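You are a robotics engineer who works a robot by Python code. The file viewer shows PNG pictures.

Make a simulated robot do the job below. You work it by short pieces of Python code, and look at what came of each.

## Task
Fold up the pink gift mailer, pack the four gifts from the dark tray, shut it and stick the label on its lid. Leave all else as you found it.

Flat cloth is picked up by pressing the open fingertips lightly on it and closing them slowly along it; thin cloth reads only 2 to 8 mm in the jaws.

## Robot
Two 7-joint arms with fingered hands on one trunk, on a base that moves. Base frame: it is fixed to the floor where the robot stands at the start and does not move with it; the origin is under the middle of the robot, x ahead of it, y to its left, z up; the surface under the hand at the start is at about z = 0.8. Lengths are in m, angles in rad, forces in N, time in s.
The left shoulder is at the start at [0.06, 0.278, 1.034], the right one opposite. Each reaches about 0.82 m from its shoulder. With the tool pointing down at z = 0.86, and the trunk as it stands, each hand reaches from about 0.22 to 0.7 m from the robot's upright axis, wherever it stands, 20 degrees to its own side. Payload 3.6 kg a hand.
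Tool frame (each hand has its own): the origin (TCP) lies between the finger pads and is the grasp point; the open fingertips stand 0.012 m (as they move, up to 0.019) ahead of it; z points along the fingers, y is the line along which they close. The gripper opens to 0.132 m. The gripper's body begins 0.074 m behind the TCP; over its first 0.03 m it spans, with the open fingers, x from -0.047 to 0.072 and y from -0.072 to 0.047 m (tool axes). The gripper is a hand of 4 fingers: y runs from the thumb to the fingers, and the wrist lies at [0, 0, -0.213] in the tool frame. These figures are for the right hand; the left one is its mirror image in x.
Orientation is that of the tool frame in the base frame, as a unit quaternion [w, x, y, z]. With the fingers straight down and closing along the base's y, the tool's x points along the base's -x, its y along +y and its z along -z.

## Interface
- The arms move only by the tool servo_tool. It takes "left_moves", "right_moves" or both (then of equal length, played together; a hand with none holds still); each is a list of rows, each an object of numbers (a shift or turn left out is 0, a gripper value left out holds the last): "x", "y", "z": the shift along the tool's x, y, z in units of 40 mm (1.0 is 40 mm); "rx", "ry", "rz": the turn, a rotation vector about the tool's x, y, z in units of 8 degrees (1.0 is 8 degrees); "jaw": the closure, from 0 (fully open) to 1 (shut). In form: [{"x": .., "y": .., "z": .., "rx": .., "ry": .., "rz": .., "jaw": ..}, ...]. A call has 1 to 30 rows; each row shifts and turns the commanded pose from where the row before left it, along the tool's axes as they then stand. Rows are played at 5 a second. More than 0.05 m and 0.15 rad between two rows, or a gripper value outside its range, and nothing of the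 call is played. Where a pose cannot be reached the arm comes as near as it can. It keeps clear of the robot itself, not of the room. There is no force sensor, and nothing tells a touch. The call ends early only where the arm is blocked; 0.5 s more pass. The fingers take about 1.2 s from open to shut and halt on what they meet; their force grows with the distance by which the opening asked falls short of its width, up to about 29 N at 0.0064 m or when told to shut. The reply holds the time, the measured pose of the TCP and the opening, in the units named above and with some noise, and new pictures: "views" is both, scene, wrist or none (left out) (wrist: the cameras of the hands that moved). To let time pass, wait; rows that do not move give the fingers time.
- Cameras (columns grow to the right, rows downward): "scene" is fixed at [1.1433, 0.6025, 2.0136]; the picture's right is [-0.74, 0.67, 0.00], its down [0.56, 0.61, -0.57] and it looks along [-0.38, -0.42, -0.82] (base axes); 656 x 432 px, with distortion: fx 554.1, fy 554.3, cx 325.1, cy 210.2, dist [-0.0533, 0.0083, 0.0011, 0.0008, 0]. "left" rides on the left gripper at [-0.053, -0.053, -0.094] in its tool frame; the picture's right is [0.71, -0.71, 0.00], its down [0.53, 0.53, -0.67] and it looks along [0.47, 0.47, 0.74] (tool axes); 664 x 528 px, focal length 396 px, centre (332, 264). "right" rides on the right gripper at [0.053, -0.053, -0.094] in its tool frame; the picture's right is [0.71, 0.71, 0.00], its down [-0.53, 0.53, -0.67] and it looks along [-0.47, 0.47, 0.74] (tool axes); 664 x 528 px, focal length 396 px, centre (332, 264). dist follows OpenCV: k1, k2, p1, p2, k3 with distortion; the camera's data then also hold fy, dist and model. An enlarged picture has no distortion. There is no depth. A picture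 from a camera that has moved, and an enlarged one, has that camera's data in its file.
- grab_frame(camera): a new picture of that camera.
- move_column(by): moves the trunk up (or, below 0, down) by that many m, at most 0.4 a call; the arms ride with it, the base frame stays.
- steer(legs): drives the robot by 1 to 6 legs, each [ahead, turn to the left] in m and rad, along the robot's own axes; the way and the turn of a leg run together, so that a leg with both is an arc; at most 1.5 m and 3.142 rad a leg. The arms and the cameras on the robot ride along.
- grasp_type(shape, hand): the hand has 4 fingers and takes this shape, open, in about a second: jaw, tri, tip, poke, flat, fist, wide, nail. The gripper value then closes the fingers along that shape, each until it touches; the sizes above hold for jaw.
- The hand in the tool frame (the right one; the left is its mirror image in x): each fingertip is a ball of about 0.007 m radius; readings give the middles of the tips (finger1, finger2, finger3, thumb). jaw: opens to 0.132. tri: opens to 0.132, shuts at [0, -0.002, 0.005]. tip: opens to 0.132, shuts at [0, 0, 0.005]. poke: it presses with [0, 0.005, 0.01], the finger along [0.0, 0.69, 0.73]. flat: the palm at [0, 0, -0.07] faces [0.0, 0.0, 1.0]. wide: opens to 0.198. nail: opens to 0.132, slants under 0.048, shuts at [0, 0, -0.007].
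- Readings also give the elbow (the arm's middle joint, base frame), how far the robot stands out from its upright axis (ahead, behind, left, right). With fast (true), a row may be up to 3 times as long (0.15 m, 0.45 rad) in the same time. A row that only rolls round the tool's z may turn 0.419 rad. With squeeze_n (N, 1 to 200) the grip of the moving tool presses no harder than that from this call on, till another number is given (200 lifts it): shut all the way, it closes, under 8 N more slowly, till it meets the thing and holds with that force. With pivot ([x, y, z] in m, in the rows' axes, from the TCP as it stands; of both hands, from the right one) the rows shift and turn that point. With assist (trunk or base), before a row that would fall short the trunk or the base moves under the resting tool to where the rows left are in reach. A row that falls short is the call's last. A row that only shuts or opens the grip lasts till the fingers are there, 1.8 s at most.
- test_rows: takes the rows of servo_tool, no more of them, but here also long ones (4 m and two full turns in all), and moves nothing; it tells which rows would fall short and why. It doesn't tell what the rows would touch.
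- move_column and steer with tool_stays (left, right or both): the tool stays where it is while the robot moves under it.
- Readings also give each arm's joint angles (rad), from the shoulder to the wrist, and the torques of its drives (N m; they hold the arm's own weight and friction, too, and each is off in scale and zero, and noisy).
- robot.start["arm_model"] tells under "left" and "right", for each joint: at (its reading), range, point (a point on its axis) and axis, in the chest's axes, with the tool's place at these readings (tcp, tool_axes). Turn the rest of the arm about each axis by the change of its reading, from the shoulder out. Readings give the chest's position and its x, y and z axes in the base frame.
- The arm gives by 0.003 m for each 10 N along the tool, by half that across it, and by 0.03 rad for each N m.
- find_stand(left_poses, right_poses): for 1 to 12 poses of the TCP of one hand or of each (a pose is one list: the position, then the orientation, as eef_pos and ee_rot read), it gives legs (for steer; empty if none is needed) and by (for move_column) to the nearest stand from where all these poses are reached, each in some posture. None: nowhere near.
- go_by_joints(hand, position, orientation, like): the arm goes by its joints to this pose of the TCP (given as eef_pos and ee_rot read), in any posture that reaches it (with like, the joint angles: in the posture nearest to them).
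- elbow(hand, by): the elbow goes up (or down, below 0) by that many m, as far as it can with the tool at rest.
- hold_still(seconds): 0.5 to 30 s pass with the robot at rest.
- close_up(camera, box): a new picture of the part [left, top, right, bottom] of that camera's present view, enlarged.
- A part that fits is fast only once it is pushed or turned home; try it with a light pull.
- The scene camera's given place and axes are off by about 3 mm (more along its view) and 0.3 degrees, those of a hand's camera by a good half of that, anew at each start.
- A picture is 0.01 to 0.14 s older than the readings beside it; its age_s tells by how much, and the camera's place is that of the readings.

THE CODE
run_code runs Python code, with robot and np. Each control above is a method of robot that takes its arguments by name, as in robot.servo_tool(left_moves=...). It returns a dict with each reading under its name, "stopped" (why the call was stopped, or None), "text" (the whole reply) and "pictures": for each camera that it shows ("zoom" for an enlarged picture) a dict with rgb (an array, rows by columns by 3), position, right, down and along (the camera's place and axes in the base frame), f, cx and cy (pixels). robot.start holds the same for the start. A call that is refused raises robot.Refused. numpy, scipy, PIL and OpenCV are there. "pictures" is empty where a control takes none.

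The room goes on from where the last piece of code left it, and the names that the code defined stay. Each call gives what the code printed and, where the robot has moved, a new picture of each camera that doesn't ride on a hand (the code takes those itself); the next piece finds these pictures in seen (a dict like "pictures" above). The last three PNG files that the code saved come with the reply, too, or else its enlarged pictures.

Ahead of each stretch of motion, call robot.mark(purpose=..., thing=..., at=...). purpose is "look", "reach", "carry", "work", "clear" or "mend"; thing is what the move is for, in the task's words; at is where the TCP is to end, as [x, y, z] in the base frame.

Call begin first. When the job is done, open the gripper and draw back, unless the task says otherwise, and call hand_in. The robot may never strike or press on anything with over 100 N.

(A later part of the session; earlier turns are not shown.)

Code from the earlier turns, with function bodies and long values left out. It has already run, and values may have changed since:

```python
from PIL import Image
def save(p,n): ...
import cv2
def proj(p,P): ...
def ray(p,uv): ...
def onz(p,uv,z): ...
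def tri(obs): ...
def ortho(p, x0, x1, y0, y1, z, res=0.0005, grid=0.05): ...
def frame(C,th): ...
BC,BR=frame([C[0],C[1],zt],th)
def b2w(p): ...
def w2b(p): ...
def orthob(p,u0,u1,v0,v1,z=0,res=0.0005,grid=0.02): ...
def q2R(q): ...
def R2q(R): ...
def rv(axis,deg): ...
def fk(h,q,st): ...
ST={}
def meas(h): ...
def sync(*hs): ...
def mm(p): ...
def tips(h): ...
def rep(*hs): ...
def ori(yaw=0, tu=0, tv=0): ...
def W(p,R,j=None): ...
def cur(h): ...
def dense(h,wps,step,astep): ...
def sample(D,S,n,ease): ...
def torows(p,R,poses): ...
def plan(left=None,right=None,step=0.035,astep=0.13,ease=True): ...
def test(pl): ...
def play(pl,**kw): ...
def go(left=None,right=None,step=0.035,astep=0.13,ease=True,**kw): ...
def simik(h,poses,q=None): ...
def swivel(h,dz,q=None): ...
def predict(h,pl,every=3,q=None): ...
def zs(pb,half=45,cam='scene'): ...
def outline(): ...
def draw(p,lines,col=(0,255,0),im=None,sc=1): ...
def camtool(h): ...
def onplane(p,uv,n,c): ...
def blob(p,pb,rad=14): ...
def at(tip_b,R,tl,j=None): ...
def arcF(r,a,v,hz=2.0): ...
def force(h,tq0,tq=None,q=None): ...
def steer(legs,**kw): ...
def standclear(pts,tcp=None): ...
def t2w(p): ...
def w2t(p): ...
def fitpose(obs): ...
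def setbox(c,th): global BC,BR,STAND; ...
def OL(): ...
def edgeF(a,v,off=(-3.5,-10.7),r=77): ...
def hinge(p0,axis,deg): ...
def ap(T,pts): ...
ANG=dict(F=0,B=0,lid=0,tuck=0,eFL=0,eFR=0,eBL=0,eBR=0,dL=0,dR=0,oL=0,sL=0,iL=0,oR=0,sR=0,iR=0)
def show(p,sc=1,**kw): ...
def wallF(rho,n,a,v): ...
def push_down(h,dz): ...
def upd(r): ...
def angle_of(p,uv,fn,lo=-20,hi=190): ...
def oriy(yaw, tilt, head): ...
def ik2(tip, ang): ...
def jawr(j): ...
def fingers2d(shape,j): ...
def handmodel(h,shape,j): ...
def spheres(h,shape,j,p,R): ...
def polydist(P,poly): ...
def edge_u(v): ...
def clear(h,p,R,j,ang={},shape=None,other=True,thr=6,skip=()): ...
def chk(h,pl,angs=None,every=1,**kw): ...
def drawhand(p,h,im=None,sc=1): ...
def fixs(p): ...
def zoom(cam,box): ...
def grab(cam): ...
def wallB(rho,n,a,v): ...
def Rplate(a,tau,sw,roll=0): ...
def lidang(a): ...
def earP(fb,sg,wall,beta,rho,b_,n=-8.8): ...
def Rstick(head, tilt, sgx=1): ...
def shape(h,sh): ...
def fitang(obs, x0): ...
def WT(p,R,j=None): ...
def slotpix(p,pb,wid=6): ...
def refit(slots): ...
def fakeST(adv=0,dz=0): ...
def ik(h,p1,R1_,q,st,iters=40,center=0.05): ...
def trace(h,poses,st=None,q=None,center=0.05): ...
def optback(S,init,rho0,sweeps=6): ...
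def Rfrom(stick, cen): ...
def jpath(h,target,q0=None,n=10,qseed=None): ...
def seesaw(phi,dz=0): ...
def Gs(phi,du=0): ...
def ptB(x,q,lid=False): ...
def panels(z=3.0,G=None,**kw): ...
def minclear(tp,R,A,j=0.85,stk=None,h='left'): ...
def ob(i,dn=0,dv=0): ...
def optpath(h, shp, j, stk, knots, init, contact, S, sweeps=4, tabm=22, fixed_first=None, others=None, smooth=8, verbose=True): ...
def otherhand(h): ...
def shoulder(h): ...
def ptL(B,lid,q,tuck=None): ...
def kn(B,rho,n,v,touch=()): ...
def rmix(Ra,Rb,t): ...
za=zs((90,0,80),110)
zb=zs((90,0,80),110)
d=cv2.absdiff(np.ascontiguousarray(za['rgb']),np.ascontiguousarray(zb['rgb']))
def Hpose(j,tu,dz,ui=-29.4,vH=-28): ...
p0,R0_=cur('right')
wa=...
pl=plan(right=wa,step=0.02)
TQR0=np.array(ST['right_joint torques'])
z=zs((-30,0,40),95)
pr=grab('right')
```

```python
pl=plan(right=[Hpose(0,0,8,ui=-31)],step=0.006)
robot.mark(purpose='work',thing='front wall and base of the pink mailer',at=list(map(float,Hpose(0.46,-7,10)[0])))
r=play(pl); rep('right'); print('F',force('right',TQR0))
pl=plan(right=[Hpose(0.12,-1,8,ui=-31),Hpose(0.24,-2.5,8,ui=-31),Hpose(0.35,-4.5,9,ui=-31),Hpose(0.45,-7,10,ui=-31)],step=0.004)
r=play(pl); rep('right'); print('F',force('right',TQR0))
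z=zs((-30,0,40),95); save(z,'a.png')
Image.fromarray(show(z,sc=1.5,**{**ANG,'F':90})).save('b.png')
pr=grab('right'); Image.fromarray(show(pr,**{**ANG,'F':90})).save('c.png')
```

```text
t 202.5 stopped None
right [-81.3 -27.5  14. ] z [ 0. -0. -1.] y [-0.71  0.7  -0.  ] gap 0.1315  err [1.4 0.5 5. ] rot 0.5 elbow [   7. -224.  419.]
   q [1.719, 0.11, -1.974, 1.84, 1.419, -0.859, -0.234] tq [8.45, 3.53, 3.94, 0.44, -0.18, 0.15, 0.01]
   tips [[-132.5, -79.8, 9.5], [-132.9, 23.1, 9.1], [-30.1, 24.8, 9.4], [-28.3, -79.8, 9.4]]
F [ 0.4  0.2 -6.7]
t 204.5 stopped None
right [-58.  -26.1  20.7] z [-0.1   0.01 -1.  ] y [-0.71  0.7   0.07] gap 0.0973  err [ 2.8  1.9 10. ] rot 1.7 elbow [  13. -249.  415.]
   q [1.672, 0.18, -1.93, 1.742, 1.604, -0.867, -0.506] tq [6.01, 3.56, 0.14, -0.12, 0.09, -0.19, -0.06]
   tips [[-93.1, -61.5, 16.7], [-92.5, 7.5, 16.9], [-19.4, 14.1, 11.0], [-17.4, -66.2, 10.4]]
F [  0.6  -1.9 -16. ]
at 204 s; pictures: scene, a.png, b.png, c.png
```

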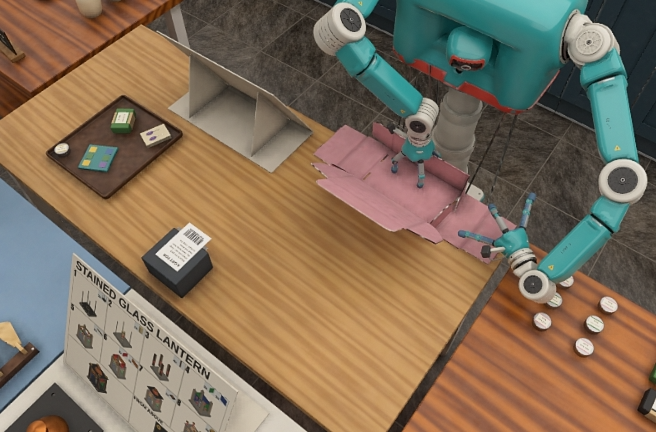

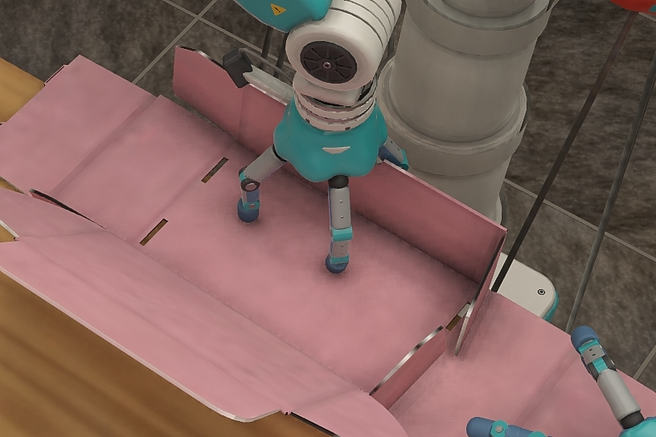

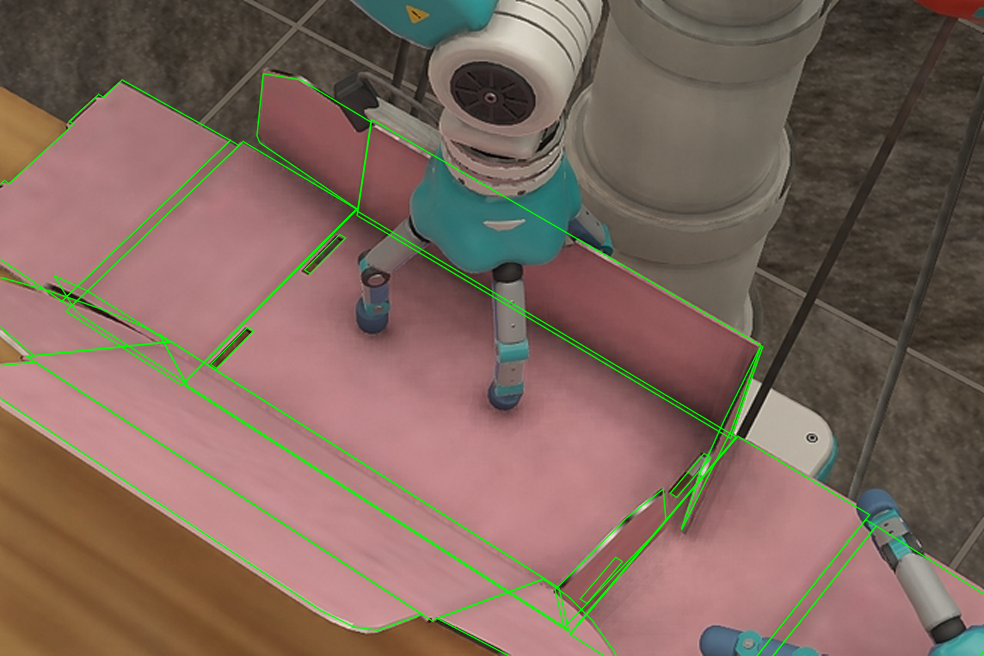

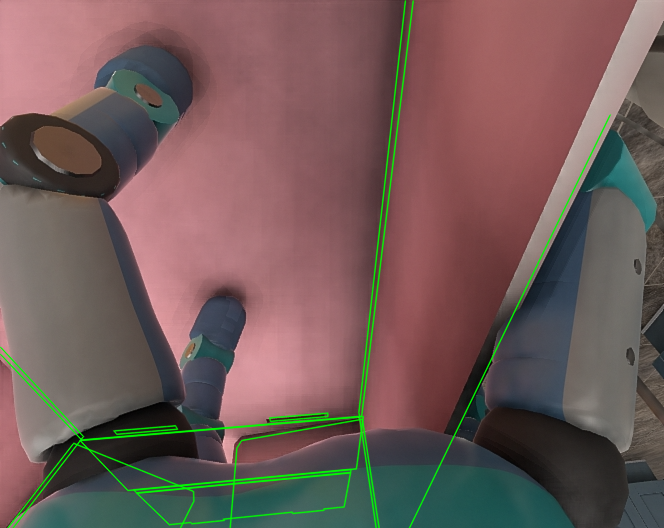

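```python
for i in range(4):
    upd(robot.hold_still(seconds=30)); print(ST['time'],ST['right_finger_gap'],tips('right').tolist(),force('right',TQR0))
robot.mark(purpose='work',thing='front wall of the pink mailer',at=list(map(float,Hpose(0.2,-2,8,ui=-27)[0])))
r=go(right=[Hpose(0.33,-4.5,9,ui=-29),Hpose(0.2,-2,8,ui=-27)],step=0.004); rep('right')
z=zs((-30,0,40),95); save(z,'a.png')
Image.fromarray(show(z,sc=1.5,**{**ANG,'F':80})).save('b.png')
pr=grab('right'); Image.fromarray(show(pr,**{**ANG,'F':80})).save('c.png')
```

```text
234.5 0.0861 [[-90.1, -58.8, 17.9], [-89.1, 4.7, 17.9], [-20.8, 11.6, 12.8], [-20.3, -63.5, 12.1]] [ -1.   -0.7 -14.6]
264.5 0.0861 [[-90.1, -58.8, 17.9], [-89.1, 4.7, 17.9], [-20.8, 11.6, 12.8], [-20.3, -63.5, 12.1]] [ -0.8  -0.8 -14.9]
294.5 0.0861 [[-90.1, -58.8, 17.9], [-89.1, 4.7, 17.9], [-22.0, 10.2, 12.0], [-20.3, -63.5, 12.1]] [ -0.9  -0.8 -15.1]
324.5 0.086 [[-90.1, -58.8, 17.9], [-89.1, 4.7, 17.9], [-22.0, 10.2, 12.0], [-20.3, -63.5, 12.1]] [ -0.9  -0.8 -14.5]
t 325.5 stopped None
right [-67.9 -28.9  17.7] z [-0.03  0.01 -1.  ] y [-0.71  0.7   0.03] gap 0.1016  err [ 1.2 -0.9  7.2] rot 0.7 elbow [   9. -238.  419.]
   q [1.703, 0.152, -1.962, 1.806, 1.482, -0.852, -0.34] tq [7.39, 2.45, 4.79, -0.25, -0.07, 0.66, -0.07]
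   tips [[-110.5, -71.9, 13.6], [-109.7, 12.5, 13.5], [-27.9, 10.9, 12.2], [-24.8, -71.4, 10.9]]
at 325 s; pictures: scene, a.png, b.png, c.png
```

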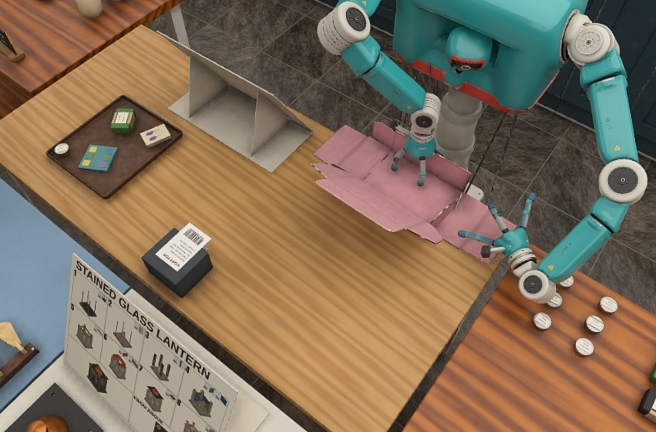

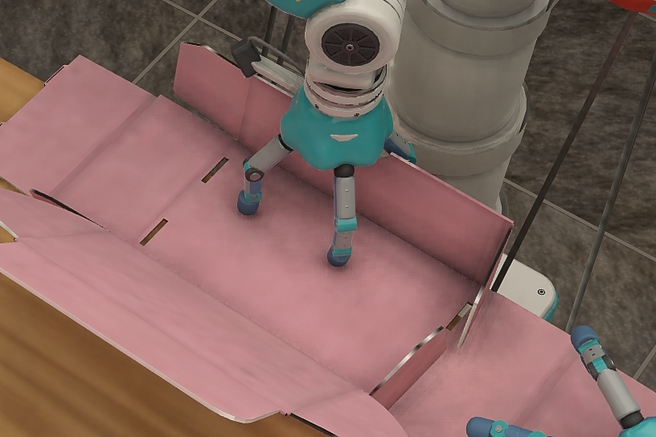

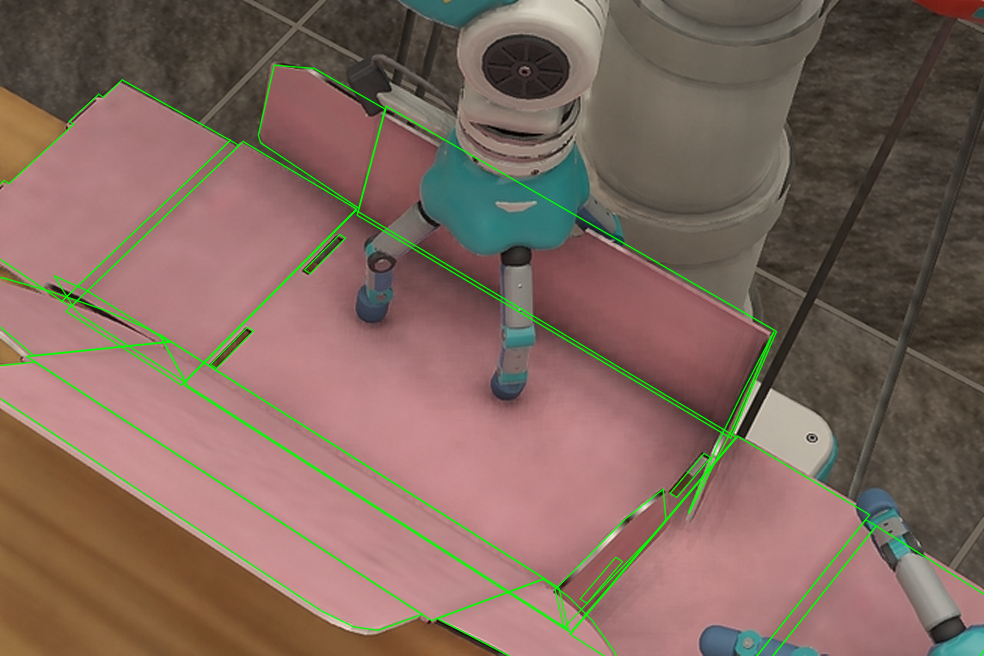

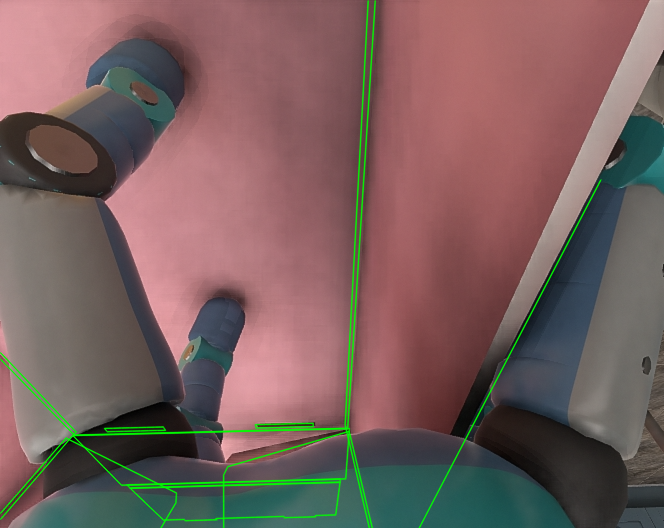

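```python
for uv in ((526,212),(505,230),(512,222)): print(angle_of(z,uv,lambda a:wallF(78.5,0,a,121)))
pm,Rm=meas('right')
for F in (76,78,80,82,84): print(F,{k:v for k,v in clear('right',mm(pm),BR.T@Rm,0.2,{**ANG,'F':F},thr=9,other=False).items() if k[0]=='F'})
z2=zs((-90,0,75),22); save(z2,'a.png')
z3=zoom('right',[400,100,664,420]); save(z3,'b.png')
```

```text
(np.float64(70.25), np.float64(0.1))
(np.float64(92.0), np.float64(2.7))
(np.float64(84.75), np.float64(2.7))
76 {'F:f0p': -2.8, 'F:f1p': -2.3}
78 {'F:f0p': -0.3, 'F:f1p': 0.2}
80 {'F:f0p': 2.3, 'F:f1p': 2.7}
82 {'F:f0p': 4.3, 'F:f1p': 4.9}
84 {'F:f0p': 6.6, 'F:f1p': 7.1}
at 325 s; pictures: a.png, b.png
```

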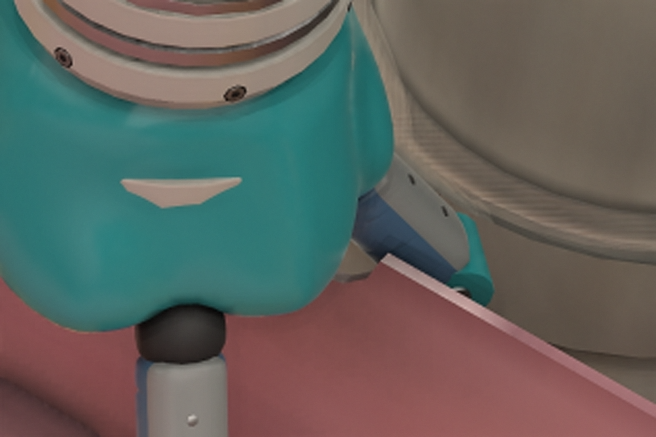

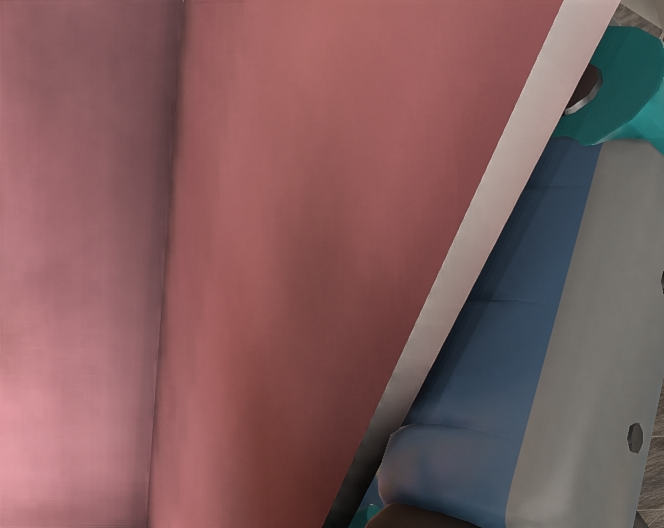

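```python
r=go(right=[Hpose(0.08,-1,9,ui=-27)],step=0.004); rep('right')
z=zs((-30,0,40),95); save(z,'a.png')
Image.fromarray(show(z,sc=1.5,**{**ANG,'F':84})).save('b.png')
pr=grab('right'); Image.fromarray(show(pr,**{**ANG,'F':84})).save('c.png')
```

```text
t 326.4 stopped None
right [-74.5 -26.3  15.4] z [-0.01  0.01 -1.  ] y [-0.71  0.7   0.01] gap 0.1224  err [0.3 1.7 6.6] rot 0.7 elbow [   7. -230.  424.]
   q [1.721, 0.12, -1.977, 1.817, 1.459, -0.841, -0.288] tq [7.92, 4.2, 2.47, 0.27, 0.26, -0.51, 0.06]
   tips [[-122.5, -73.8, 10.7], [-123.1, 21.7, 10.8], [-24.8, 24.6, 11.0], [-24.5, -75.0, 10.9]]
at 326 s; pictures: scene, a.png, b.png, c.png
```

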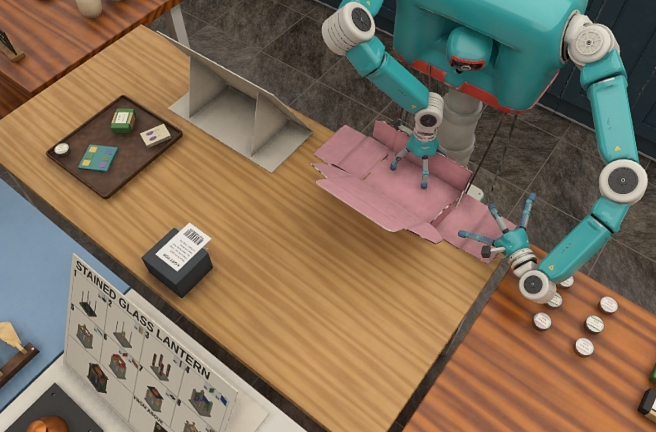

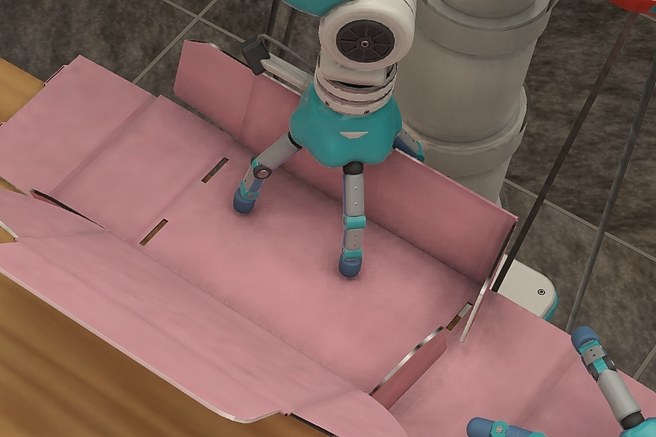

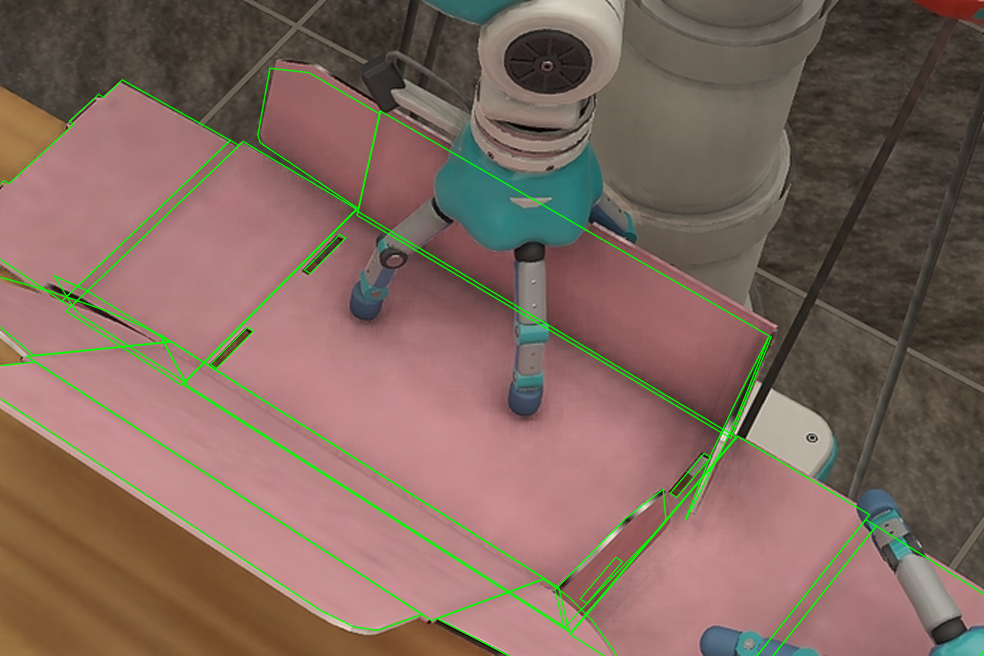

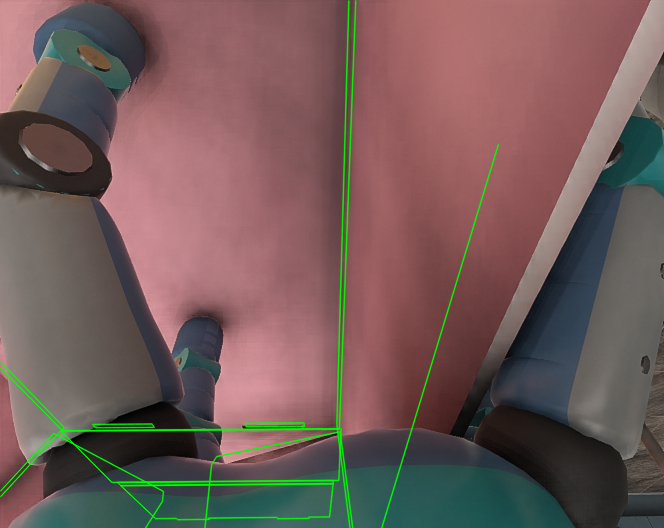

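```python
def side2d(a0,th,f=0.5):
    dv=lambda a:np.array([np.cos(np.radians(a)),np.sin(np.radians(a))])
    h0=np.array([123.5,1.5]); h1=h0+79*dv(a0); h2=h1+6.2*dv(a0+th*f)
    return h0,h1,h2,dv(a0),dv(a0+th)
def Rcam(h,z,c):
    z=np.array(z,float); z/=np.linalg.norm(z); c=np.array(c,float); c-=z*(c@z); c/=np.linalg.norm(c)
    x=((-c if h=='left' else c)+np.cross(z,c))/np.sqrt(2); return np.stack([x,np.cross(z,x),z],1)
def rollpose(a0,th,rho,s,chi,uf,cam,sg=1,h='left',go_=8.5,gi=8.5):
    h0,h1,h2,d0,d2=side2d(a0,th); nr=lambda d:np.array([d[1],-d[0]])
    Po=h0+rho*d0+go_*nr(d0); Pi=h2+s*d2+gi*nr(d2); d=Pi-Po; hh=np.linalg.norm(d)/2; d/=2*hh
    D=np.array([0,sg*d[0],d[1]]); N=np.array([0,-sg*d[1],d[0]]); U=np.array([1.,0,0]); c,s_=np.cos(np.radians(chi)),np.sin(np.radians(chi))
    z=c*U+s_*N; side=c*N-s_*U; m=(Po+Pi)/2
    if uf is None: uf=-hh
    p=np.array([uf,sg*m[0],m[1]])-hh*side-5*z
    cd={'in':D,'out':-D,'front':side,'back':-side}[cam]
    return p,Rcam(h,z,cd),float(np.clip((73-hh*np.sqrt(2))/66,0,1))
def sang(a0,th,sd='L'): return {'o'+sd:a0,'s'+sd:th/2,'i'+sd:th/2}
KN=[(0,0,58,56,5,-100),(0,0,58,56,5,-61),(15,2,58,56,6,-60),(30,8,58,56,8,-58),(45,16,58,56,10,-56),(57,25,58,56,18,-54),(66,34,58,56,42,-50),(75,45,58,55,70,-45),(84,58,57,55,90,None),(89,75,56,55,90,None),(90,90,55,54,90,None),(90,112,53,54,90,None),(90,135,48,54,90,None),(90,155,38,54,90,None),(90,175,29,54,90,None)]
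q0=np.array(ST['left_joint angles']); print(q0)
for cam in ('in','out','front','back'):
    print(cam)
    # seed from the end pose and run backwards
    best=None
    for q7 in (-2,0,2):
        p,R,j=rollpose(*KN[9],cam); q,e,_=ik('left',b2w(p/1000),BR@R,np.r_[q0[:6],q7],ST,iters=80)
        if e<1 and (best is None or abs(q[6])<abs(best[6])): best=q
    q=best
    if q is None: continue
    out={}
    for rng in (range(9,-1,-1),range(9,len(KN))):
        q=best
        for i in rng:
            p,R,j=rollpose(*KN[i],cam); q,e,pts=ik('left',b2w(p/1000),BR@R,q,ST); out[i]=(p.round(),round(j,2),q.round(2),round(e),mm(pts[3]).round(),mm(pts[5]).round())
    for i in (0,3,5,7,9,12,14): print(' ',i,*out[i])
```

```text
[ 0.836  0.906 -1.407  1.011 -0.244  1.84  -1.758]
in
  0 [-101.  223.  -49.] 0.21 [-0.71 -0.09 -0.05  1.55 -0.34  0.81 -2.13] 0 [-510.  181.  141.] [-313.  223.  -68.]
  3 [-57. 237.  13.] 0.2 [-0.69 -0.14  0.06  1.8  -0.72  0.69 -2.35] 0 [-501.  169.  138.] [-268.  254.  -11.]
  5 [-46. 214.  75.] 0.19 [-0.71  0.02 -0.01  2.07 -1.03  0.59 -2.59] 0 [-518.  215.  142.] [-248.  278.   58.]
  7 [ -7. 153. 101.] 0.21 [ 0.    1.07 -0.55  2.05 -0.91  0.54 -2.38] 0 [-314.  499.  232.] [-80. 345. 158.]
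  9 [ -0. 105.  87.] 0.24 [ 0.8   1.11 -1.14  2.11 -1.58  0.8  -1.44] 0 [-148.  482.  313.] [  0. 240. 251.]
  12 [ -0. 103.  55.] 0.48 [ 1.18  0.79 -1.45  2.05 -1.91  1.35 -0.86] 0 [-47. 385. 336.] [  0. 107. 268.]
  14 [ -0. 118.  34.] 0.81 [ 1.25  0.74 -1.59  2.   -1.92  1.35 -0.81] 0 [-35. 366. 345.] [  0.  96. 246.]
out
  0 [-101.  223.  -49.] 0.21 [-0.39  0.58 -0.91  1.57  1.04  1.12  0.08] 0 [-444.  376.  141.] [-313.  223.  -67.]
  3 [-57. 237.  13.] 0.2 [-0.44  0.65 -0.71  1.82  1.    0.85 -0.53] 0 [-455.  396.  158.] [-268.  254.  -11.]
  5 [-46. 214.  75.] 0.19 [-0.54  0.7  -0.52  2.08  0.83  0.48 -1.05] 0 [-476.  408.  179.] [-248.  278.   58.]
  7 [ -7. 153. 101.] 0.21 [ 0.52  1.35 -1.28  2.07  0.29  0.37 -0.31] 0 [-232.  524.  327.] [-80. 345. 158.]
  9 [ -0. 105.  87.] 0.24 [ 1.72  0.98 -2.33  2.1   0.1   0.12  0.33] 0 [-57. 401. 485.] [ -0. 241. 251.]
  12 [ -0. 103.  55.] 0.48 [ 2.21  0.14 -2.57  2.04  0.32  0.06  0.82] 65 [-46. 121. 557.] [-15.  75. 273.]
  14 [ -0. 118.  34.] 0.81 [ 2.2   0.01 -2.57  1.99 -0.03  0.08  1.24] 90 [-52.  88. 537.] [-25.  53. 251.]
front
  0 [-101.  223.  -49.] 0.21 [-0.41  0.57 -0.88  1.57  1.01  1.1   1.67] 0 [-450.  372.  141.] [-313.  223.  -67.]
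  3 [-57. 237.  13.] 0.2 [-0.48  0.61 -0.65  1.82  0.93  0.8   1.08] 0 [-466.  384.  156.] [-268.  254.  -11.]
  5 [-46. 214.  75.] 0.19 [-0.56  0.65 -0.47  2.07  0.72  0.44  0.62] 0 [-485.  395.  175.] [-248.  278.   58.]
  7 [ -7. 153. 101.] 0.21 [ 0.49  1.34 -1.24  2.07  0.23  0.36  1.32] 0 [-236.  524.  323.] [-80. 345. 158.]
  9 [ -0. 105.  87.] 0.24 [ 1.71  0.99 -2.31  2.1  -0.02  0.12  2.01] 0 [-59. 404. 483.] [ -0. 241. 251.]
  12 [ -0. 103.  55.] 0.48 [ 2.21  0.13 -2.57  2.04  0.46  0.06  2.25] 68 [-47. 119. 557.] [-16.  74. 273.]
  14 [ -0. 118.  34.] 0.81 [ 2.21 -0.01 -2.57  1.99  0.36  0.09  2.44] 100 [-57.  80. 538.] [-29.  49. 251.]
back
  0 [-101.  223.  -49.] 0.21 [-0.64  0.24 -0.4   1.56  0.35  0.82 -1.05] 0 [-510.  274.  139.] [-313.  223.  -68.]
  3 [-57. 237.  13.] 0.2 [-0.66  0.2  -0.24  1.81  0.05  0.57 -1.38] 0 [-514.  267.  141.] [-268.  254.  -11.]
  5 [-46. 214.  75.] 0.19 [-0.67  0.35 -0.23  2.07 -0.28  0.36 -1.64] 0 [-519.  311.  155.] [-248.  278.   58.]
  7 [ -7. 153. 101.] 0.21 [ 0.16  1.21 -0.79  2.06 -0.53  0.41 -1.13] 0 [-284.  517.  271.] [-80. 345. 158.]
  9 [ -0. 105.  87.] 0.24 [ 1.09  1.17 -1.52  2.11 -1.47  0.56  0.12] 0 [-119.  475.  371.] [  0. 241. 251.]
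  12 [ -0. 103.  55.] 0.48 [ 1.37  0.79 -1.67  2.05 -1.84  1.16  0.78] 0 [-31. 370. 385.] [  0. 107. 268.]
  14 [ -0. 118.  34.] 0.81 [ 1.36  0.73 -1.72  2.   -1.87  1.24  0.8 ] 0 [-25. 355. 373.] [  0.  96. 246.]
at 326 s; pictures: none, as the robot has not moved
```

```python
hp=Hpose(0.42,-6,12,ui=-29); oth=(mm(hp[0]),BR.T@hp[1],0.42)
for cam in ('in','back','front'):
    print(cam)
    for i,k in enumerate(KN):
        p,R,j=rollpose(*k,cam); ang={**ANG,'F':90,'B':68 if i<10 else 90,'eFL':79 if k[0]<75 else 90,'eBL':81 if k[0]<75 else 90,**sang(k[0],k[1])}
        c=clear('left',p,R,j,ang,shape='jaw',other=oth,thr=8)
        c={a:b for a,b in c.items() if not (a[:2] in('oL','iL','sL','eF','eB') and a[-1] in 'Tdm' and b>-1.5)}
        print(' ',i,k[:2],c)
```

```text
in
  0 (0, 0) {}
  1 (0, 0) {'table:f0T': -2.0, 'table:f1d': 7.0, 'table:f3T': 5.3, 'table:f0d': 3.8, 'table:f1T': 1.2}
  2 (15, 2) {'table:f0d': 0.6, 'table:f1T': -2.2, 'table:f0T': -5.2, 'table:f1d': 3.6}
  3 (30, 8) {'table:f0T': -2.8, 'table:f1d': -2.3, 'table:f0m': 6.5, 'table:f0d': -2.8, 'table:f1T': -7.3}
  4 (45, 16) {'table:f1T': -7.3, 'table:f1m': 3.3, 'table:f1d': -7.3}
  5 (57, 25) {}
  6 (66, 34) {}
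  7 (75, 45) {}
  8 (84, 58) {}
  9 (89, 75) {}
  10 (90, 90) {}
  11 (90, 112) {}
  12 (90, 135) {'hand:cam': 7.6}
  13 (90, 155) {}
  14 (90, 175) {}
back
  0 (0, 0) {}
  1 (0, 0) {'table:f3d': 3.8, 'table:f0T': 1.2, 'table:f3T': -2.0, 'table:f0d': 7.0, 'table:f2T': 5.3}
  2 (15, 2) {'table:f0d': 3.6, 'table:f3d': 0.6, 'table:f0T': -2.2, 'table:f3T': -5.2}
  3 (30, 8) {'table:f3d': -2.8, 'table:f0T': -7.3, 'table:f3m': 6.5, 'table:f3T': -2.8, 'table:f0d': -2.3}
  4 (45, 16) {'table:f0d': -7.3, 'table:f0m': 3.3, 'table:f0T': -7.3}
  5 (57, 25) {}
  6 (66, 34) {}
  7 (75, 45) {}
  8 (84, 58) {}
  9 (89, 75) {}
  10 (90, 90) {}
  11 (90, 112) {}
  12 (90, 135) {}
  13 (90, 155) {}
  14 (90, 175) {'lid:cam': 7.1, 'dL:cam': 7.7}
front
  0 (0, 0) {}
  1 (0, 0) {'table:f2T': 1.2, 'table:f0T': 5.3, 'table:f1d': 3.8, 'table:f2d': 7.0, 'table:f1T': -2.0}
  2 (15, 2) {'table:f2d': 3.6, 'table:f1T': -5.2, 'table:f2T': -2.2, 'table:f1d': 0.6}
  3 (30, 8) {'table:f1m': 6.5, 'table:f2T': -7.3, 'table:f1d': -2.8, 'table:f2d': -2.3, 'table:f1T': -2.8}
  4 (45, 16) {'table:f2m': 3.3, 'table:f2d': -7.3, 'table:f2T': -7.3}
  5 (57, 25) {}
  6 (66, 34) {}
  7 (75, 45) {}
  8 (84, 58) {}
  9 (89, 75) {}
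  10 (90, 90) {}
  11 (90, 112) {}
  12 (90, 135) {}
  13 (90, 155) {}
  14 (90, 175) {}
at 326 s; pictures: none, as the robot has not moved
```

```python
KN=[(0,0,55,59,0,-95),(0,0,55,59,0,-61),(15,2,55,59,0,-61),(30,8,56,58,0,-61),(45,16,57,57,0,-61),(57,25,58,56,12,-57),(66,34,58,56,40,-52),(75,45,58,55,70,-48),(84,58,57,55,90,-46),(89,75,56,55,90,-45),(90,90,55,54,90,-44),(90,112,53,54,90,-40),(90,135,48,54,90,-35),(90,155,38,54,90,-27),(90,175,29,54,90,-19)]
def RP(k,**kw): return rollpose(*k,'back',**kw)
pre=RP(KN[0],go_=13,gi=13); print(pre[0],pre[2])
Rc=cur('left')[1]
def hz(head,pitch): return np.array([np.cos(np.radians(head))*np.cos(np.radians(pitch)),np.sin(np.radians(head))*np.cos(np.radians(pitch)),-np.sin(np.radians(pitch))])
wt=[W((-55,232,105),rmix(Rc,pre[1],0.35),0.1),W((-112,230,60),rmix(Rc,pre[1],0.68),pre[2]),W((-125,226,-20),rmix(Rc,pre[1],0.92),pre[2]),W(*pre)]
pl=plan(left=wt,step=0.035,astep=0.14); test(pl)
for i,(p,R,j) in enumerate(pl['left']):
    c=clear('left',mm(p),BR.T@R,round(j,1),{**ANG,'F':78},shape='jaw',thr=12)
    if c: print(i,mm(p),c)
predict('left',pl,3)
print([ (BR.T@R[:,2]).round(2) for p,R,j in pl['left'][::3]])
```

```text
[-100.   223.1  -56.1] 0.15039507754787826
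left 21 rows: every row is in reach
1 [-14.9 230.1 102.5] {'table:wrist': 9.5}
2 [-22.4 230.4 102.9] {'table:wrist': -8.0}
3 [-29.9 230.8 103.4] {'table:wrist': -23.6}
4 [-37.4 231.2 103.9] {'table:wrist': -37.4, 'table:body': 7.6}
5 [-44.9 231.5 104.4] {'table:wrist': -48.9, 'table:body': -0.4}
6 [-52.4 231.9 104.8] {'table:wrist': -49.0, 'table:body': -5.0}
7 [-60.8 231.8 100.4] {'iL:body': 9.8, 'table:wrist': -17.0, 'table:body': 3.1, 'table:cam': 4.2}
8 [-69.6 231.5  93.4] {'iL:f0m': 11.1, 'iL:cam': 9.5, 'iL:f0p': 3.4, 'iL:body': 3.5, 'table:cam': -12.1, 'table:f0p': 10.2}
9 [-78.5 231.2  86.5] {'iL:f0m': 2.7, 'iL:cam': 8.6, 'iL:f0p': -2.4, 'iL:body': 10.7, 'table:cam': -18.0}
10 [-87.3 230.9  79.5] {'oL:f0d': 11.1, 'oL:f0m': 9.1, 'sL:f0d': 10.6, 'sL:f0m': 5.3, 'iL:f0d': 10.6, 'iL:f0m': -1.8, 'iL:f0p': -1.4, 'table:cam': 5.9}
11 [-96.1 230.6  72.5] {'oL:f0d': 3.4, 'oL:f0m': 2.4, 'oL:f0T': 9.0, 'sL:f0d': 3.8, 'sL:f0m': 2.7, 'sL:f0T': 9.7, 'iL:f0d': 4.4, 'iL:f0m': 2.7}
12 [-105.   230.2   65.5] {'oL:f0d': 3.0, 'oL:f0m': 8.3, 'oL:f0T': 2.8, 'sL:f0d': 6.6, 'sL:f0m': 11.9, 'sL:f0T': 6.5, 'iL:f0d': 9.0, 'iL:f0T': 10.0}
13 [-112.6  229.8   56.5] {'oL:f0T': 9.4}
14 [-115.3  229.    39.4] {'iL:f3d': 9.1, 'iL:f3T': 9.5}
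15 [-118.1  228.1   22.4] {'iL:f3d': 10.4, 'iL:f3T': 4.9}
0 [ -7. 230. 102.] elbow [-122.  440.  269.] q [ 0.81  0.91 -1.4   1.02 -0.2   1.84 -1.73] err 0 stand 740
3 [-30. 231. 103.] elbow [-167.  461.  247.] q [ 0.63  0.97 -1.38  1.14  0.06  1.77 -1.63] err 0 stand 741
6 [-52. 232. 105.] elbow [-218.  480.  236.] q [ 0.44  1.03 -1.36  1.33  0.31  1.66 -1.58] err 0 stand 742
9 [-78. 231.  86.] elbow [-269.  484.  218.] q [ 0.24  1.03 -1.37  1.47  0.53  1.58 -1.6 ] err 0 stand 744
12 [-105.  230.   66.] elbow [-318.  481.  205.] q [ 0.06  1.01 -1.37  1.61  0.76  1.51 -1.64] err 0 stand 730
15 [-118.  228.   22.] elbow [-356.  460.  182.] q [-0.08  0.91 -1.36  1.65  1.    1.46 -1.64] err 0 stand 707
18 [-117.  225.  -32.] elbow [-381.  431.  159.] q [-0.16  0.79 -1.32  1.66  1.28  1.38 -1.65] err 0 stand 670
20 [-100.  223.  -56.] elbow [-378.  418.  148.] q [-0.15  0.73 -1.28  1.64  1.41  1.33 -1.65] err 0 stand 647
[array([-0.51, -0.86,  0.07]), array([-0.26, -0.91,  0.32]), array([ 0.05, -0.87,  0.49]), array([ 0.38, -0.74,  0.56]), array([ 0.67, -0.55,  0.5 ]), array([ 0.89, -0.31,  0.34]), array([ 0.99, -0.08,  0.1 ])]
at 326 s; pictures: scene
```

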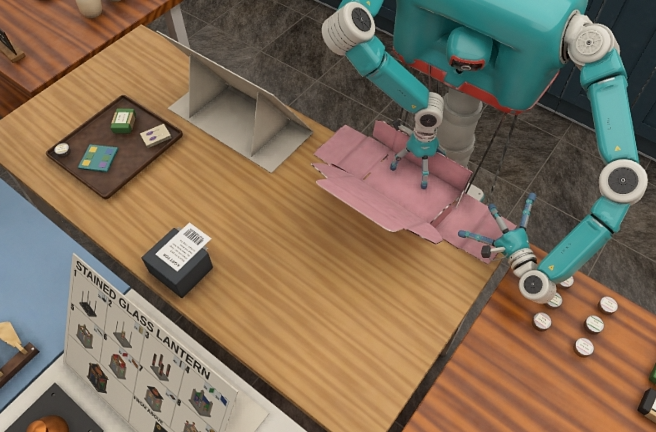

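```python
def Rh(h,head,pitch,phi):
    z=hz(head,pitch); l=np.array([-np.sin(np.radians(head)),np.cos(np.radians(head)),0]); up=np.cross(z,l)
    return Rcam(h,z,l*np.cos(np.radians(phi))+up*np.sin(np.radians(phi)))
wt=[W((-50,235,115),Rh('left',-88,10,-8),0.1),W((-108,235,95),Rh('left',-48,10,-42),pre[2]),W((-132,228,15),Rh('left',-14,4,-76),pre[2]),W((-120,224,-45),Rh('left',-2,0,-88),pre[2]),W(*pre)]
pl=plan(left=wt,step=0.035,astep=0.14); test(pl)
for i,(p,R,j) in enumerate(pl['left']):
    c=clear('left',mm(p),BR.T@R,round(j,1),{**ANG,'F':90},shape='jaw',thr=14)
    if c: print(i,mm(p),c)
predict('left',pl,3)
print(clear('left',*cur('left'),0,ANG,shape='jaw',thr=20))
```

```text
left 24 rows: every row is in reach
23 [-100.   223.1  -56.1] {'oL:f1T': 12.6}
0 [ -8. 230. 103.] elbow [-126.  450.  279.] q [ 0.82  0.96 -1.41  1.09 -0.22  1.77 -1.71] err 0 stand 739
3 [-32. 233. 110.] elbow [-190.  507.  322.] q [ 0.7   1.25 -1.41  1.52 -0.08  1.34 -1.55] err 0 stand 740
6 [-56. 235. 113.] elbow [-245.  534.  364.] q [ 0.57  1.48 -1.41  1.85  0.11  0.97 -1.5 ] err 0 stand 741
9 [-80. 235. 105.] elbow [-284.  542.  367.] q [ 0.34  1.54 -1.37  2.02  0.46  0.82 -1.65] err 0 stand 743
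12 [-104.  235.   96.] elbow [-318.  544.  366.] q [ 0.1   1.56 -1.31  2.2   0.91  0.74 -1.91] err 0 stand 746
15 [-117.  232.   65.] elbow [-346.  532.  308.] q [-0.07  1.38 -1.31  2.15  1.15  0.9  -2.01] err 0 stand 748
18 [-128.  229.   28.] elbow [-378.  502.  244.] q [-0.18  1.14 -1.31  2.05  1.3   1.09 -1.96] err 0 stand 721
21 [-122.  225.  -35.] elbow [-394.  438.  168.] q [-0.21  0.82 -1.28  1.75  1.35  1.28 -1.73] err 0 stand 671
23 [-100.  223.  -56.] elbow [-384.  416.  148.] q [-0.18  0.73 -1.25  1.64  1.39  1.3  -1.65] err 0 stand 647
{}
at 326 s; pictures: scene
```

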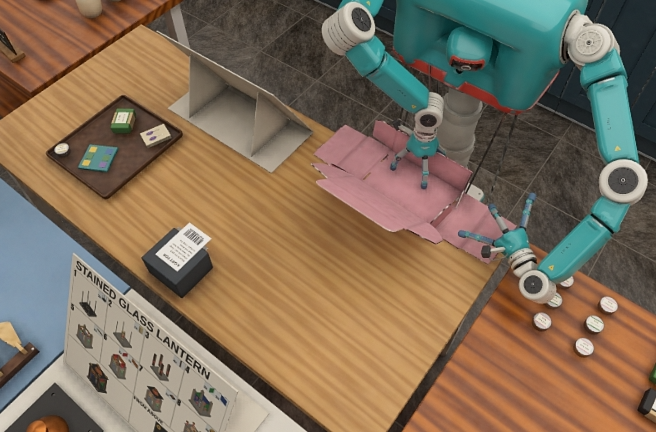

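```python
robot.mark(purpose='reach',thing='left side wall of the pink mailer',at=list(map(float,W(*pre)[0])))
shape('left','jaw')
pl=plan(left=wt,right=[Hpose(0.2,-2.5,10,ui=-28),Hpose(0.33,-4.5,13,ui=-29.5)],step=0.035,astep=0.14)
r=play(pl); rep(); print(force('right',TQR0)); TQL0=np.array(ST['left_joint torques'])
ANG.update(F=88)
z=zs((-50,150,0),70); save(z,'a.png')
Image.fromarray(drawhand(z,'left',im=show(z,sc=1.5,**ANG),sc=1.5)).save('b.png')
pL=grab('left'); Image.fromarray(draw(pL,[[(edge_u(v),v,0) for v in (100,307)]],col=(255,255,0),im=show(pL,**ANG))).save('c.png')
```

```text
t 332.6 stopped None
left [-98.9 224.3 -56.9] z [1.   0.01 0.01] y [-0.   -0.71  0.71] gap 0.1121  err [ 1.1  1.2 -0.8] rot 0.8 elbow [-384.  414.  149.]
   q [-0.178, 0.721, -1.244, 1.628, 1.384, 1.311, -1.637] tq [-0.62, 5.89, 0.4, 3.85, -0.21, 0.26, -0.05]
   tips [[-92.9, 178.7, -101.4], [-93.0, 179.7, -12.0], [-94.2, 269.0, -11.8], [-93.7, 269.4, -101.2]]
right [-62.9 -25.6  17.7] z [-0.05  0.01 -1.  ] y [-0.71  0.7   0.04] gap 0.0891  err [ 2.3  2.4 10.9] rot 2.1 elbow [  10. -240.  421.]
   q [1.703, 0.157, -1.958, 1.78, 1.532, -0.841, -0.405] tq [4.97, 2.27, -1.47, 1.03, 0.4, 0.22, 0.09]
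   tips [[-100.3, -63.1, 13.8], [-98.7, 10.1, 15.2], [-28.3, 10.6, 11.8], [-26.9, -60.8, 10.8]]
[ -1.   -1.7 -21.7]
at 333 s; pictures: scene, a.png, b.png, c.png
```

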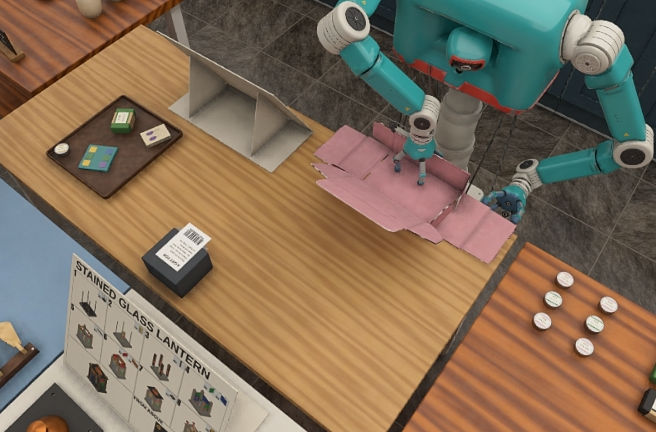

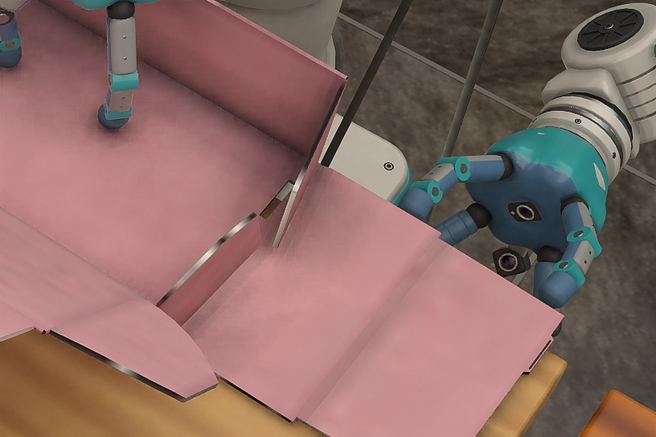

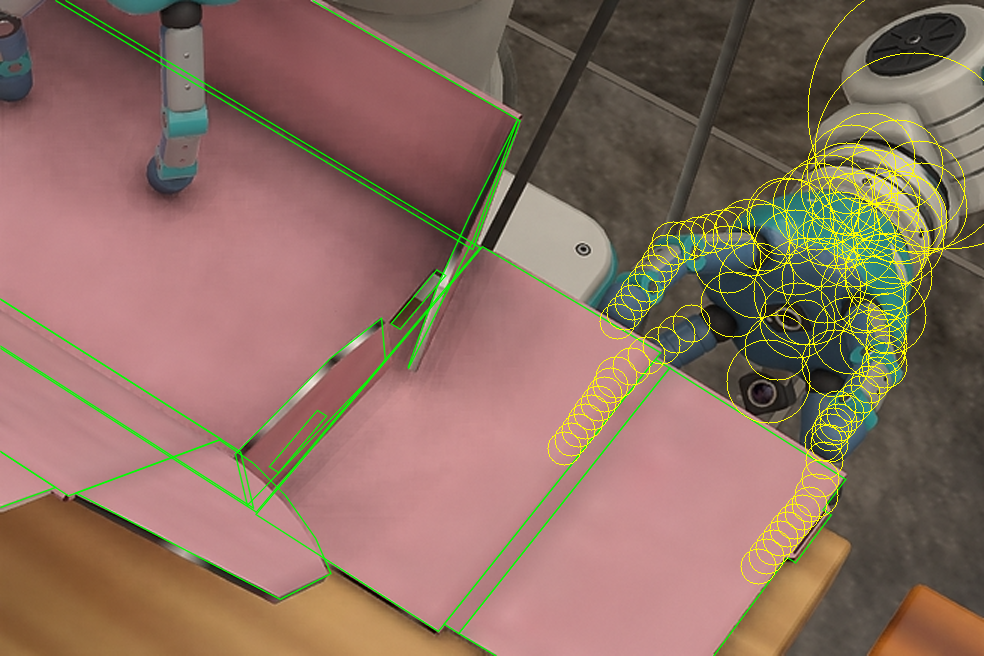

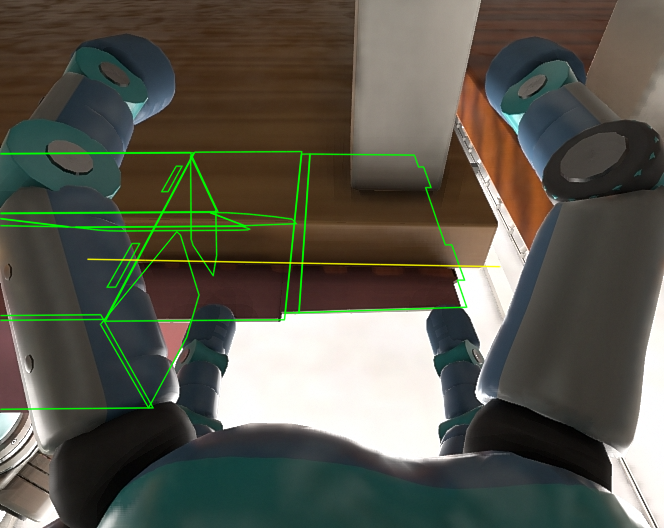

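```python
k1=RP((0,0,55,59,0,-62),go_=12.5,gi=12.5)
robot.mark(purpose='work',thing='left side wall of the pink mailer',at=list(map(float,W(*RP(KN[5]))[0])))
pl=plan(left=[W(*k1),W(*RP((8,1,55,59,0,-62)))]+[W(*RP(k[:5]+(k[5]-1,))) for k in KN[2:6]],step=0.016,astep=0.1); print(len(pl['left']))
r=play(pl); rep()
z=zs((-20,140,50),75); save(z,'a.png')
Image.fromarray(show(z,sc=1.5,**{**ANG,**sang(57,25)})).save('b.png')
pL=grab('left'); Image.fromarray(show(pL,**{**ANG,**sang(57,25)})).save('c.png')
```

```text
18
t 336.7 stopped None
left [-65.2 214.4  66.7] z [ 0.98 -0.18  0.01] y [-0.16 -0.86 -0.48] gap 0.1109  err [-11.2  -0.4  -8.6] rot 3.3 elbow [-461.  430.  196.]
   q [-0.499, 0.794, -0.716, 2.136, 1.285, 0.677, -3.051] tq [6.57, 4.51, 11.48, 9.94, -1.64, 2.03, -1.32]
   tips [[-57.2, 249.2, 3.1], [-69.3, 161.5, 38.5], [-66.4, 184.8, 121.0], [-50.5, 265.3, 95.7]]
right [-62.5 -28.   18.4] z [-0.04  0.01 -1.  ] y [-0.71  0.7   0.04] gap 0.0893  err [ 2.7  0.  11.6] rot 2.2 elbow [  10. -240.  421.]
   q [1.7, 0.157, -1.962, 1.778, 1.531, -0.841, -0.407] tq [5.1, 2.03, -0.07, 0.78, 0.37, 0.48, 0.03]
   tips [[-97.6, -65.0, 14.5], [-98.4, 7.7, 15.7], [-26.0, 9.7, 11.7], [-25.1, -64.0, 10.5]]
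at 337 s; pictures: scene, a.png, b.png, c.png
```

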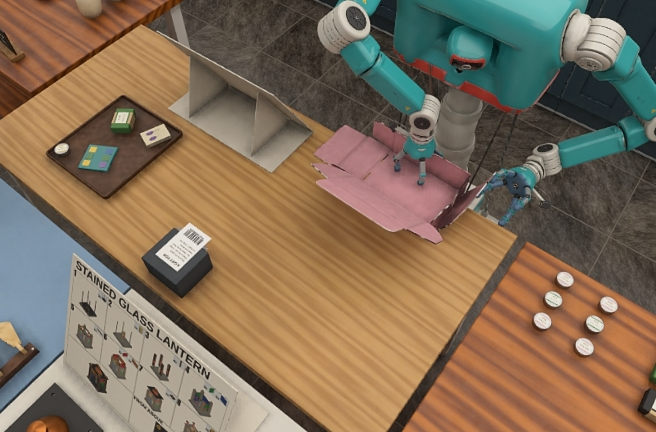

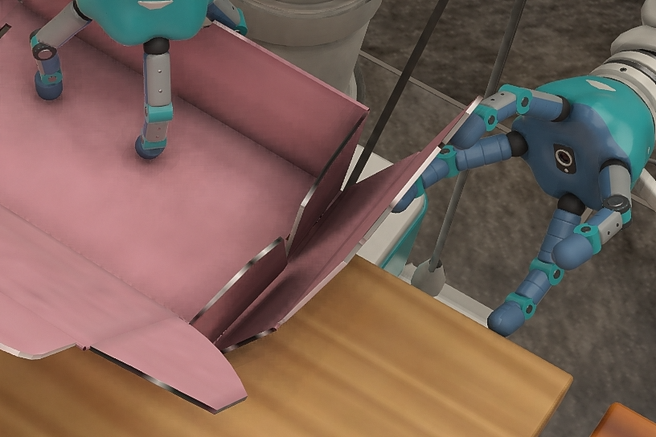

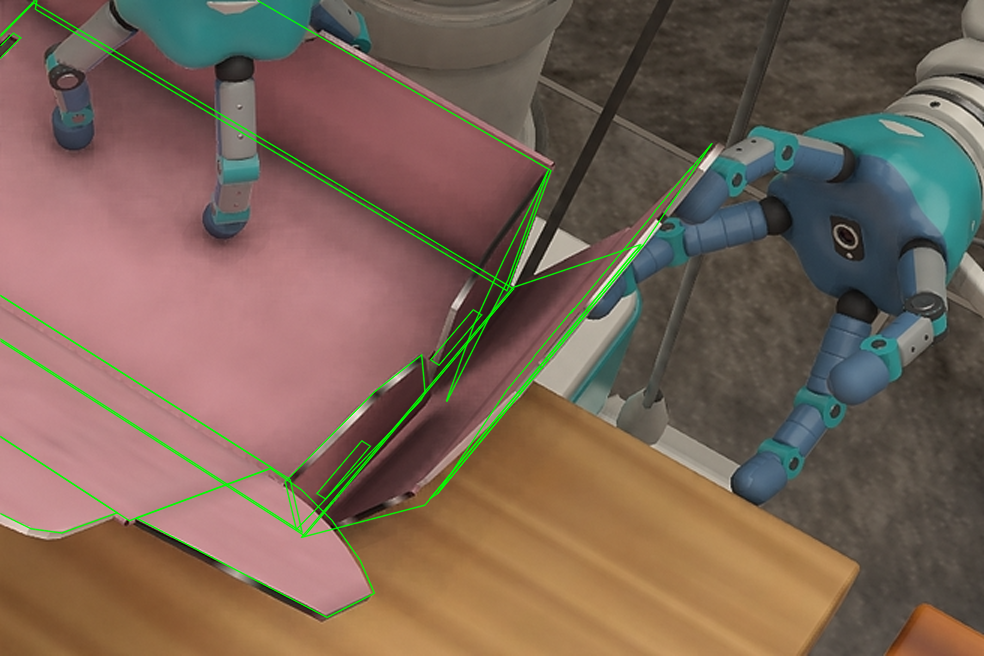

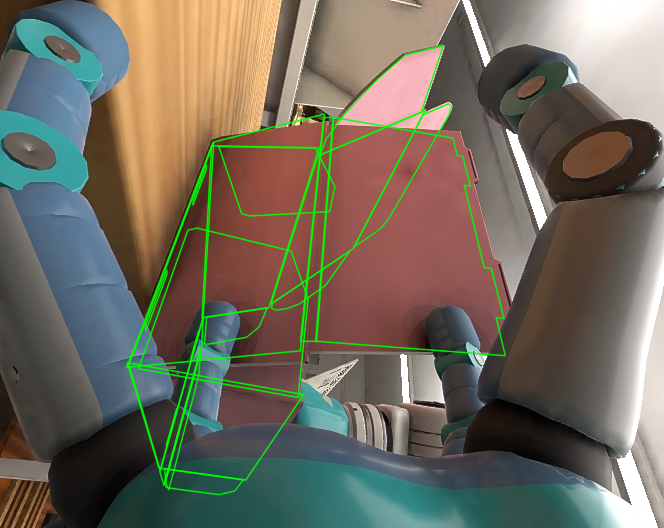

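```python
print(r['text'][:900])
print('force',force('left',TQL0))
pm,Rm=meas('left')
robot.mark(purpose='mend',thing='left side wall of the pink mailer',at=list(map(float,pm)))
Rb=rv([0,0,1],3)@BR.T@Rm
r=go(left=[W(mm(pm)+[-3,0,3],Rb,None)],step=0.008); rep('left'); print('force',force('left',TQL0))
q=swivel('left',-0.03); print(q.round(2))
```

```text
time: 336.7
left_eef_pos: [0.2674, 0.2932, 0.8652]
left_ee_rot: [-0.16, 0.679, -0.188, 0.691]
left_finger_gap: 0.1109
left_shape: jaw
left_fingertips: [[-0.0729, -0.001, 0.0011], [0.0004, 0.0598, 0.0054], [0.0617, -0.0002, 0.0046], [0.0003, -0.0602, 0.0054]]
left_joint angles: [-0.499, 0.794, -0.716, 2.136, 1.285, 0.677, -3.051]
left_joint torques: [6.57, 4.51, 11.48, 9.94, -1.64, 2.03, -1.32]
left_elbow: [-0.1547, 0.4508, 0.9941]
right_eef_pos: [0.304, 0.0536, 0.8169]
right_ee_rot: [-0.019, -0.452, 0.892, 0.013]
right_finger_gap: 0.0893
right_shape: jaw
right_fingertips: [[0.0509, -0.0009, 0.005], [-0.0005, 0.0504, 0.0047], [-0.0526, -0.0001, 0.0055], [-0.0005, -0.0522, 0.0058]]
right_joint angles: [1.7, 0.157, -1.962, 1.778, 1.531, -0.841, -0.407]
right_joint torques: [5.1, 2.03, -0.07, 0.78, 0.37, 0.48, 0.03]
right_elbow: [0.405, -0.146, 1.2199]
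left joints allow a turn about the tool
force [19.8  2.8 12.8]
t 337.6 stopped None
left [-69.2 213.9  66.2] z [ 0.99 -0.12  0.01] y [-0.1  -0.87 -0.48] gap 0.1043  err [-1.  -0.5 -3.5] rot 0.5 elbow [-502.  381.  179.]
   q [-0.62, 0.634, -0.585, 2.14, 1.145, 0.56, -3.005] tq [-2.8, 4.02, 0.46, 5.86, -0.19, 0.09, -0.2]
   tips [[-59.5, 240.8, 16.1], [-70.0, 160.9, 37.9], [-68.3, 184.3, 119.2], [-57.7, 265.5, 95.4]]
force [-4.7 -1.   2.7]
[-0.83 -0.01 -0.12  2.12 -0.87  0.4  -1.24]
at 338 s; pictures: scene
```

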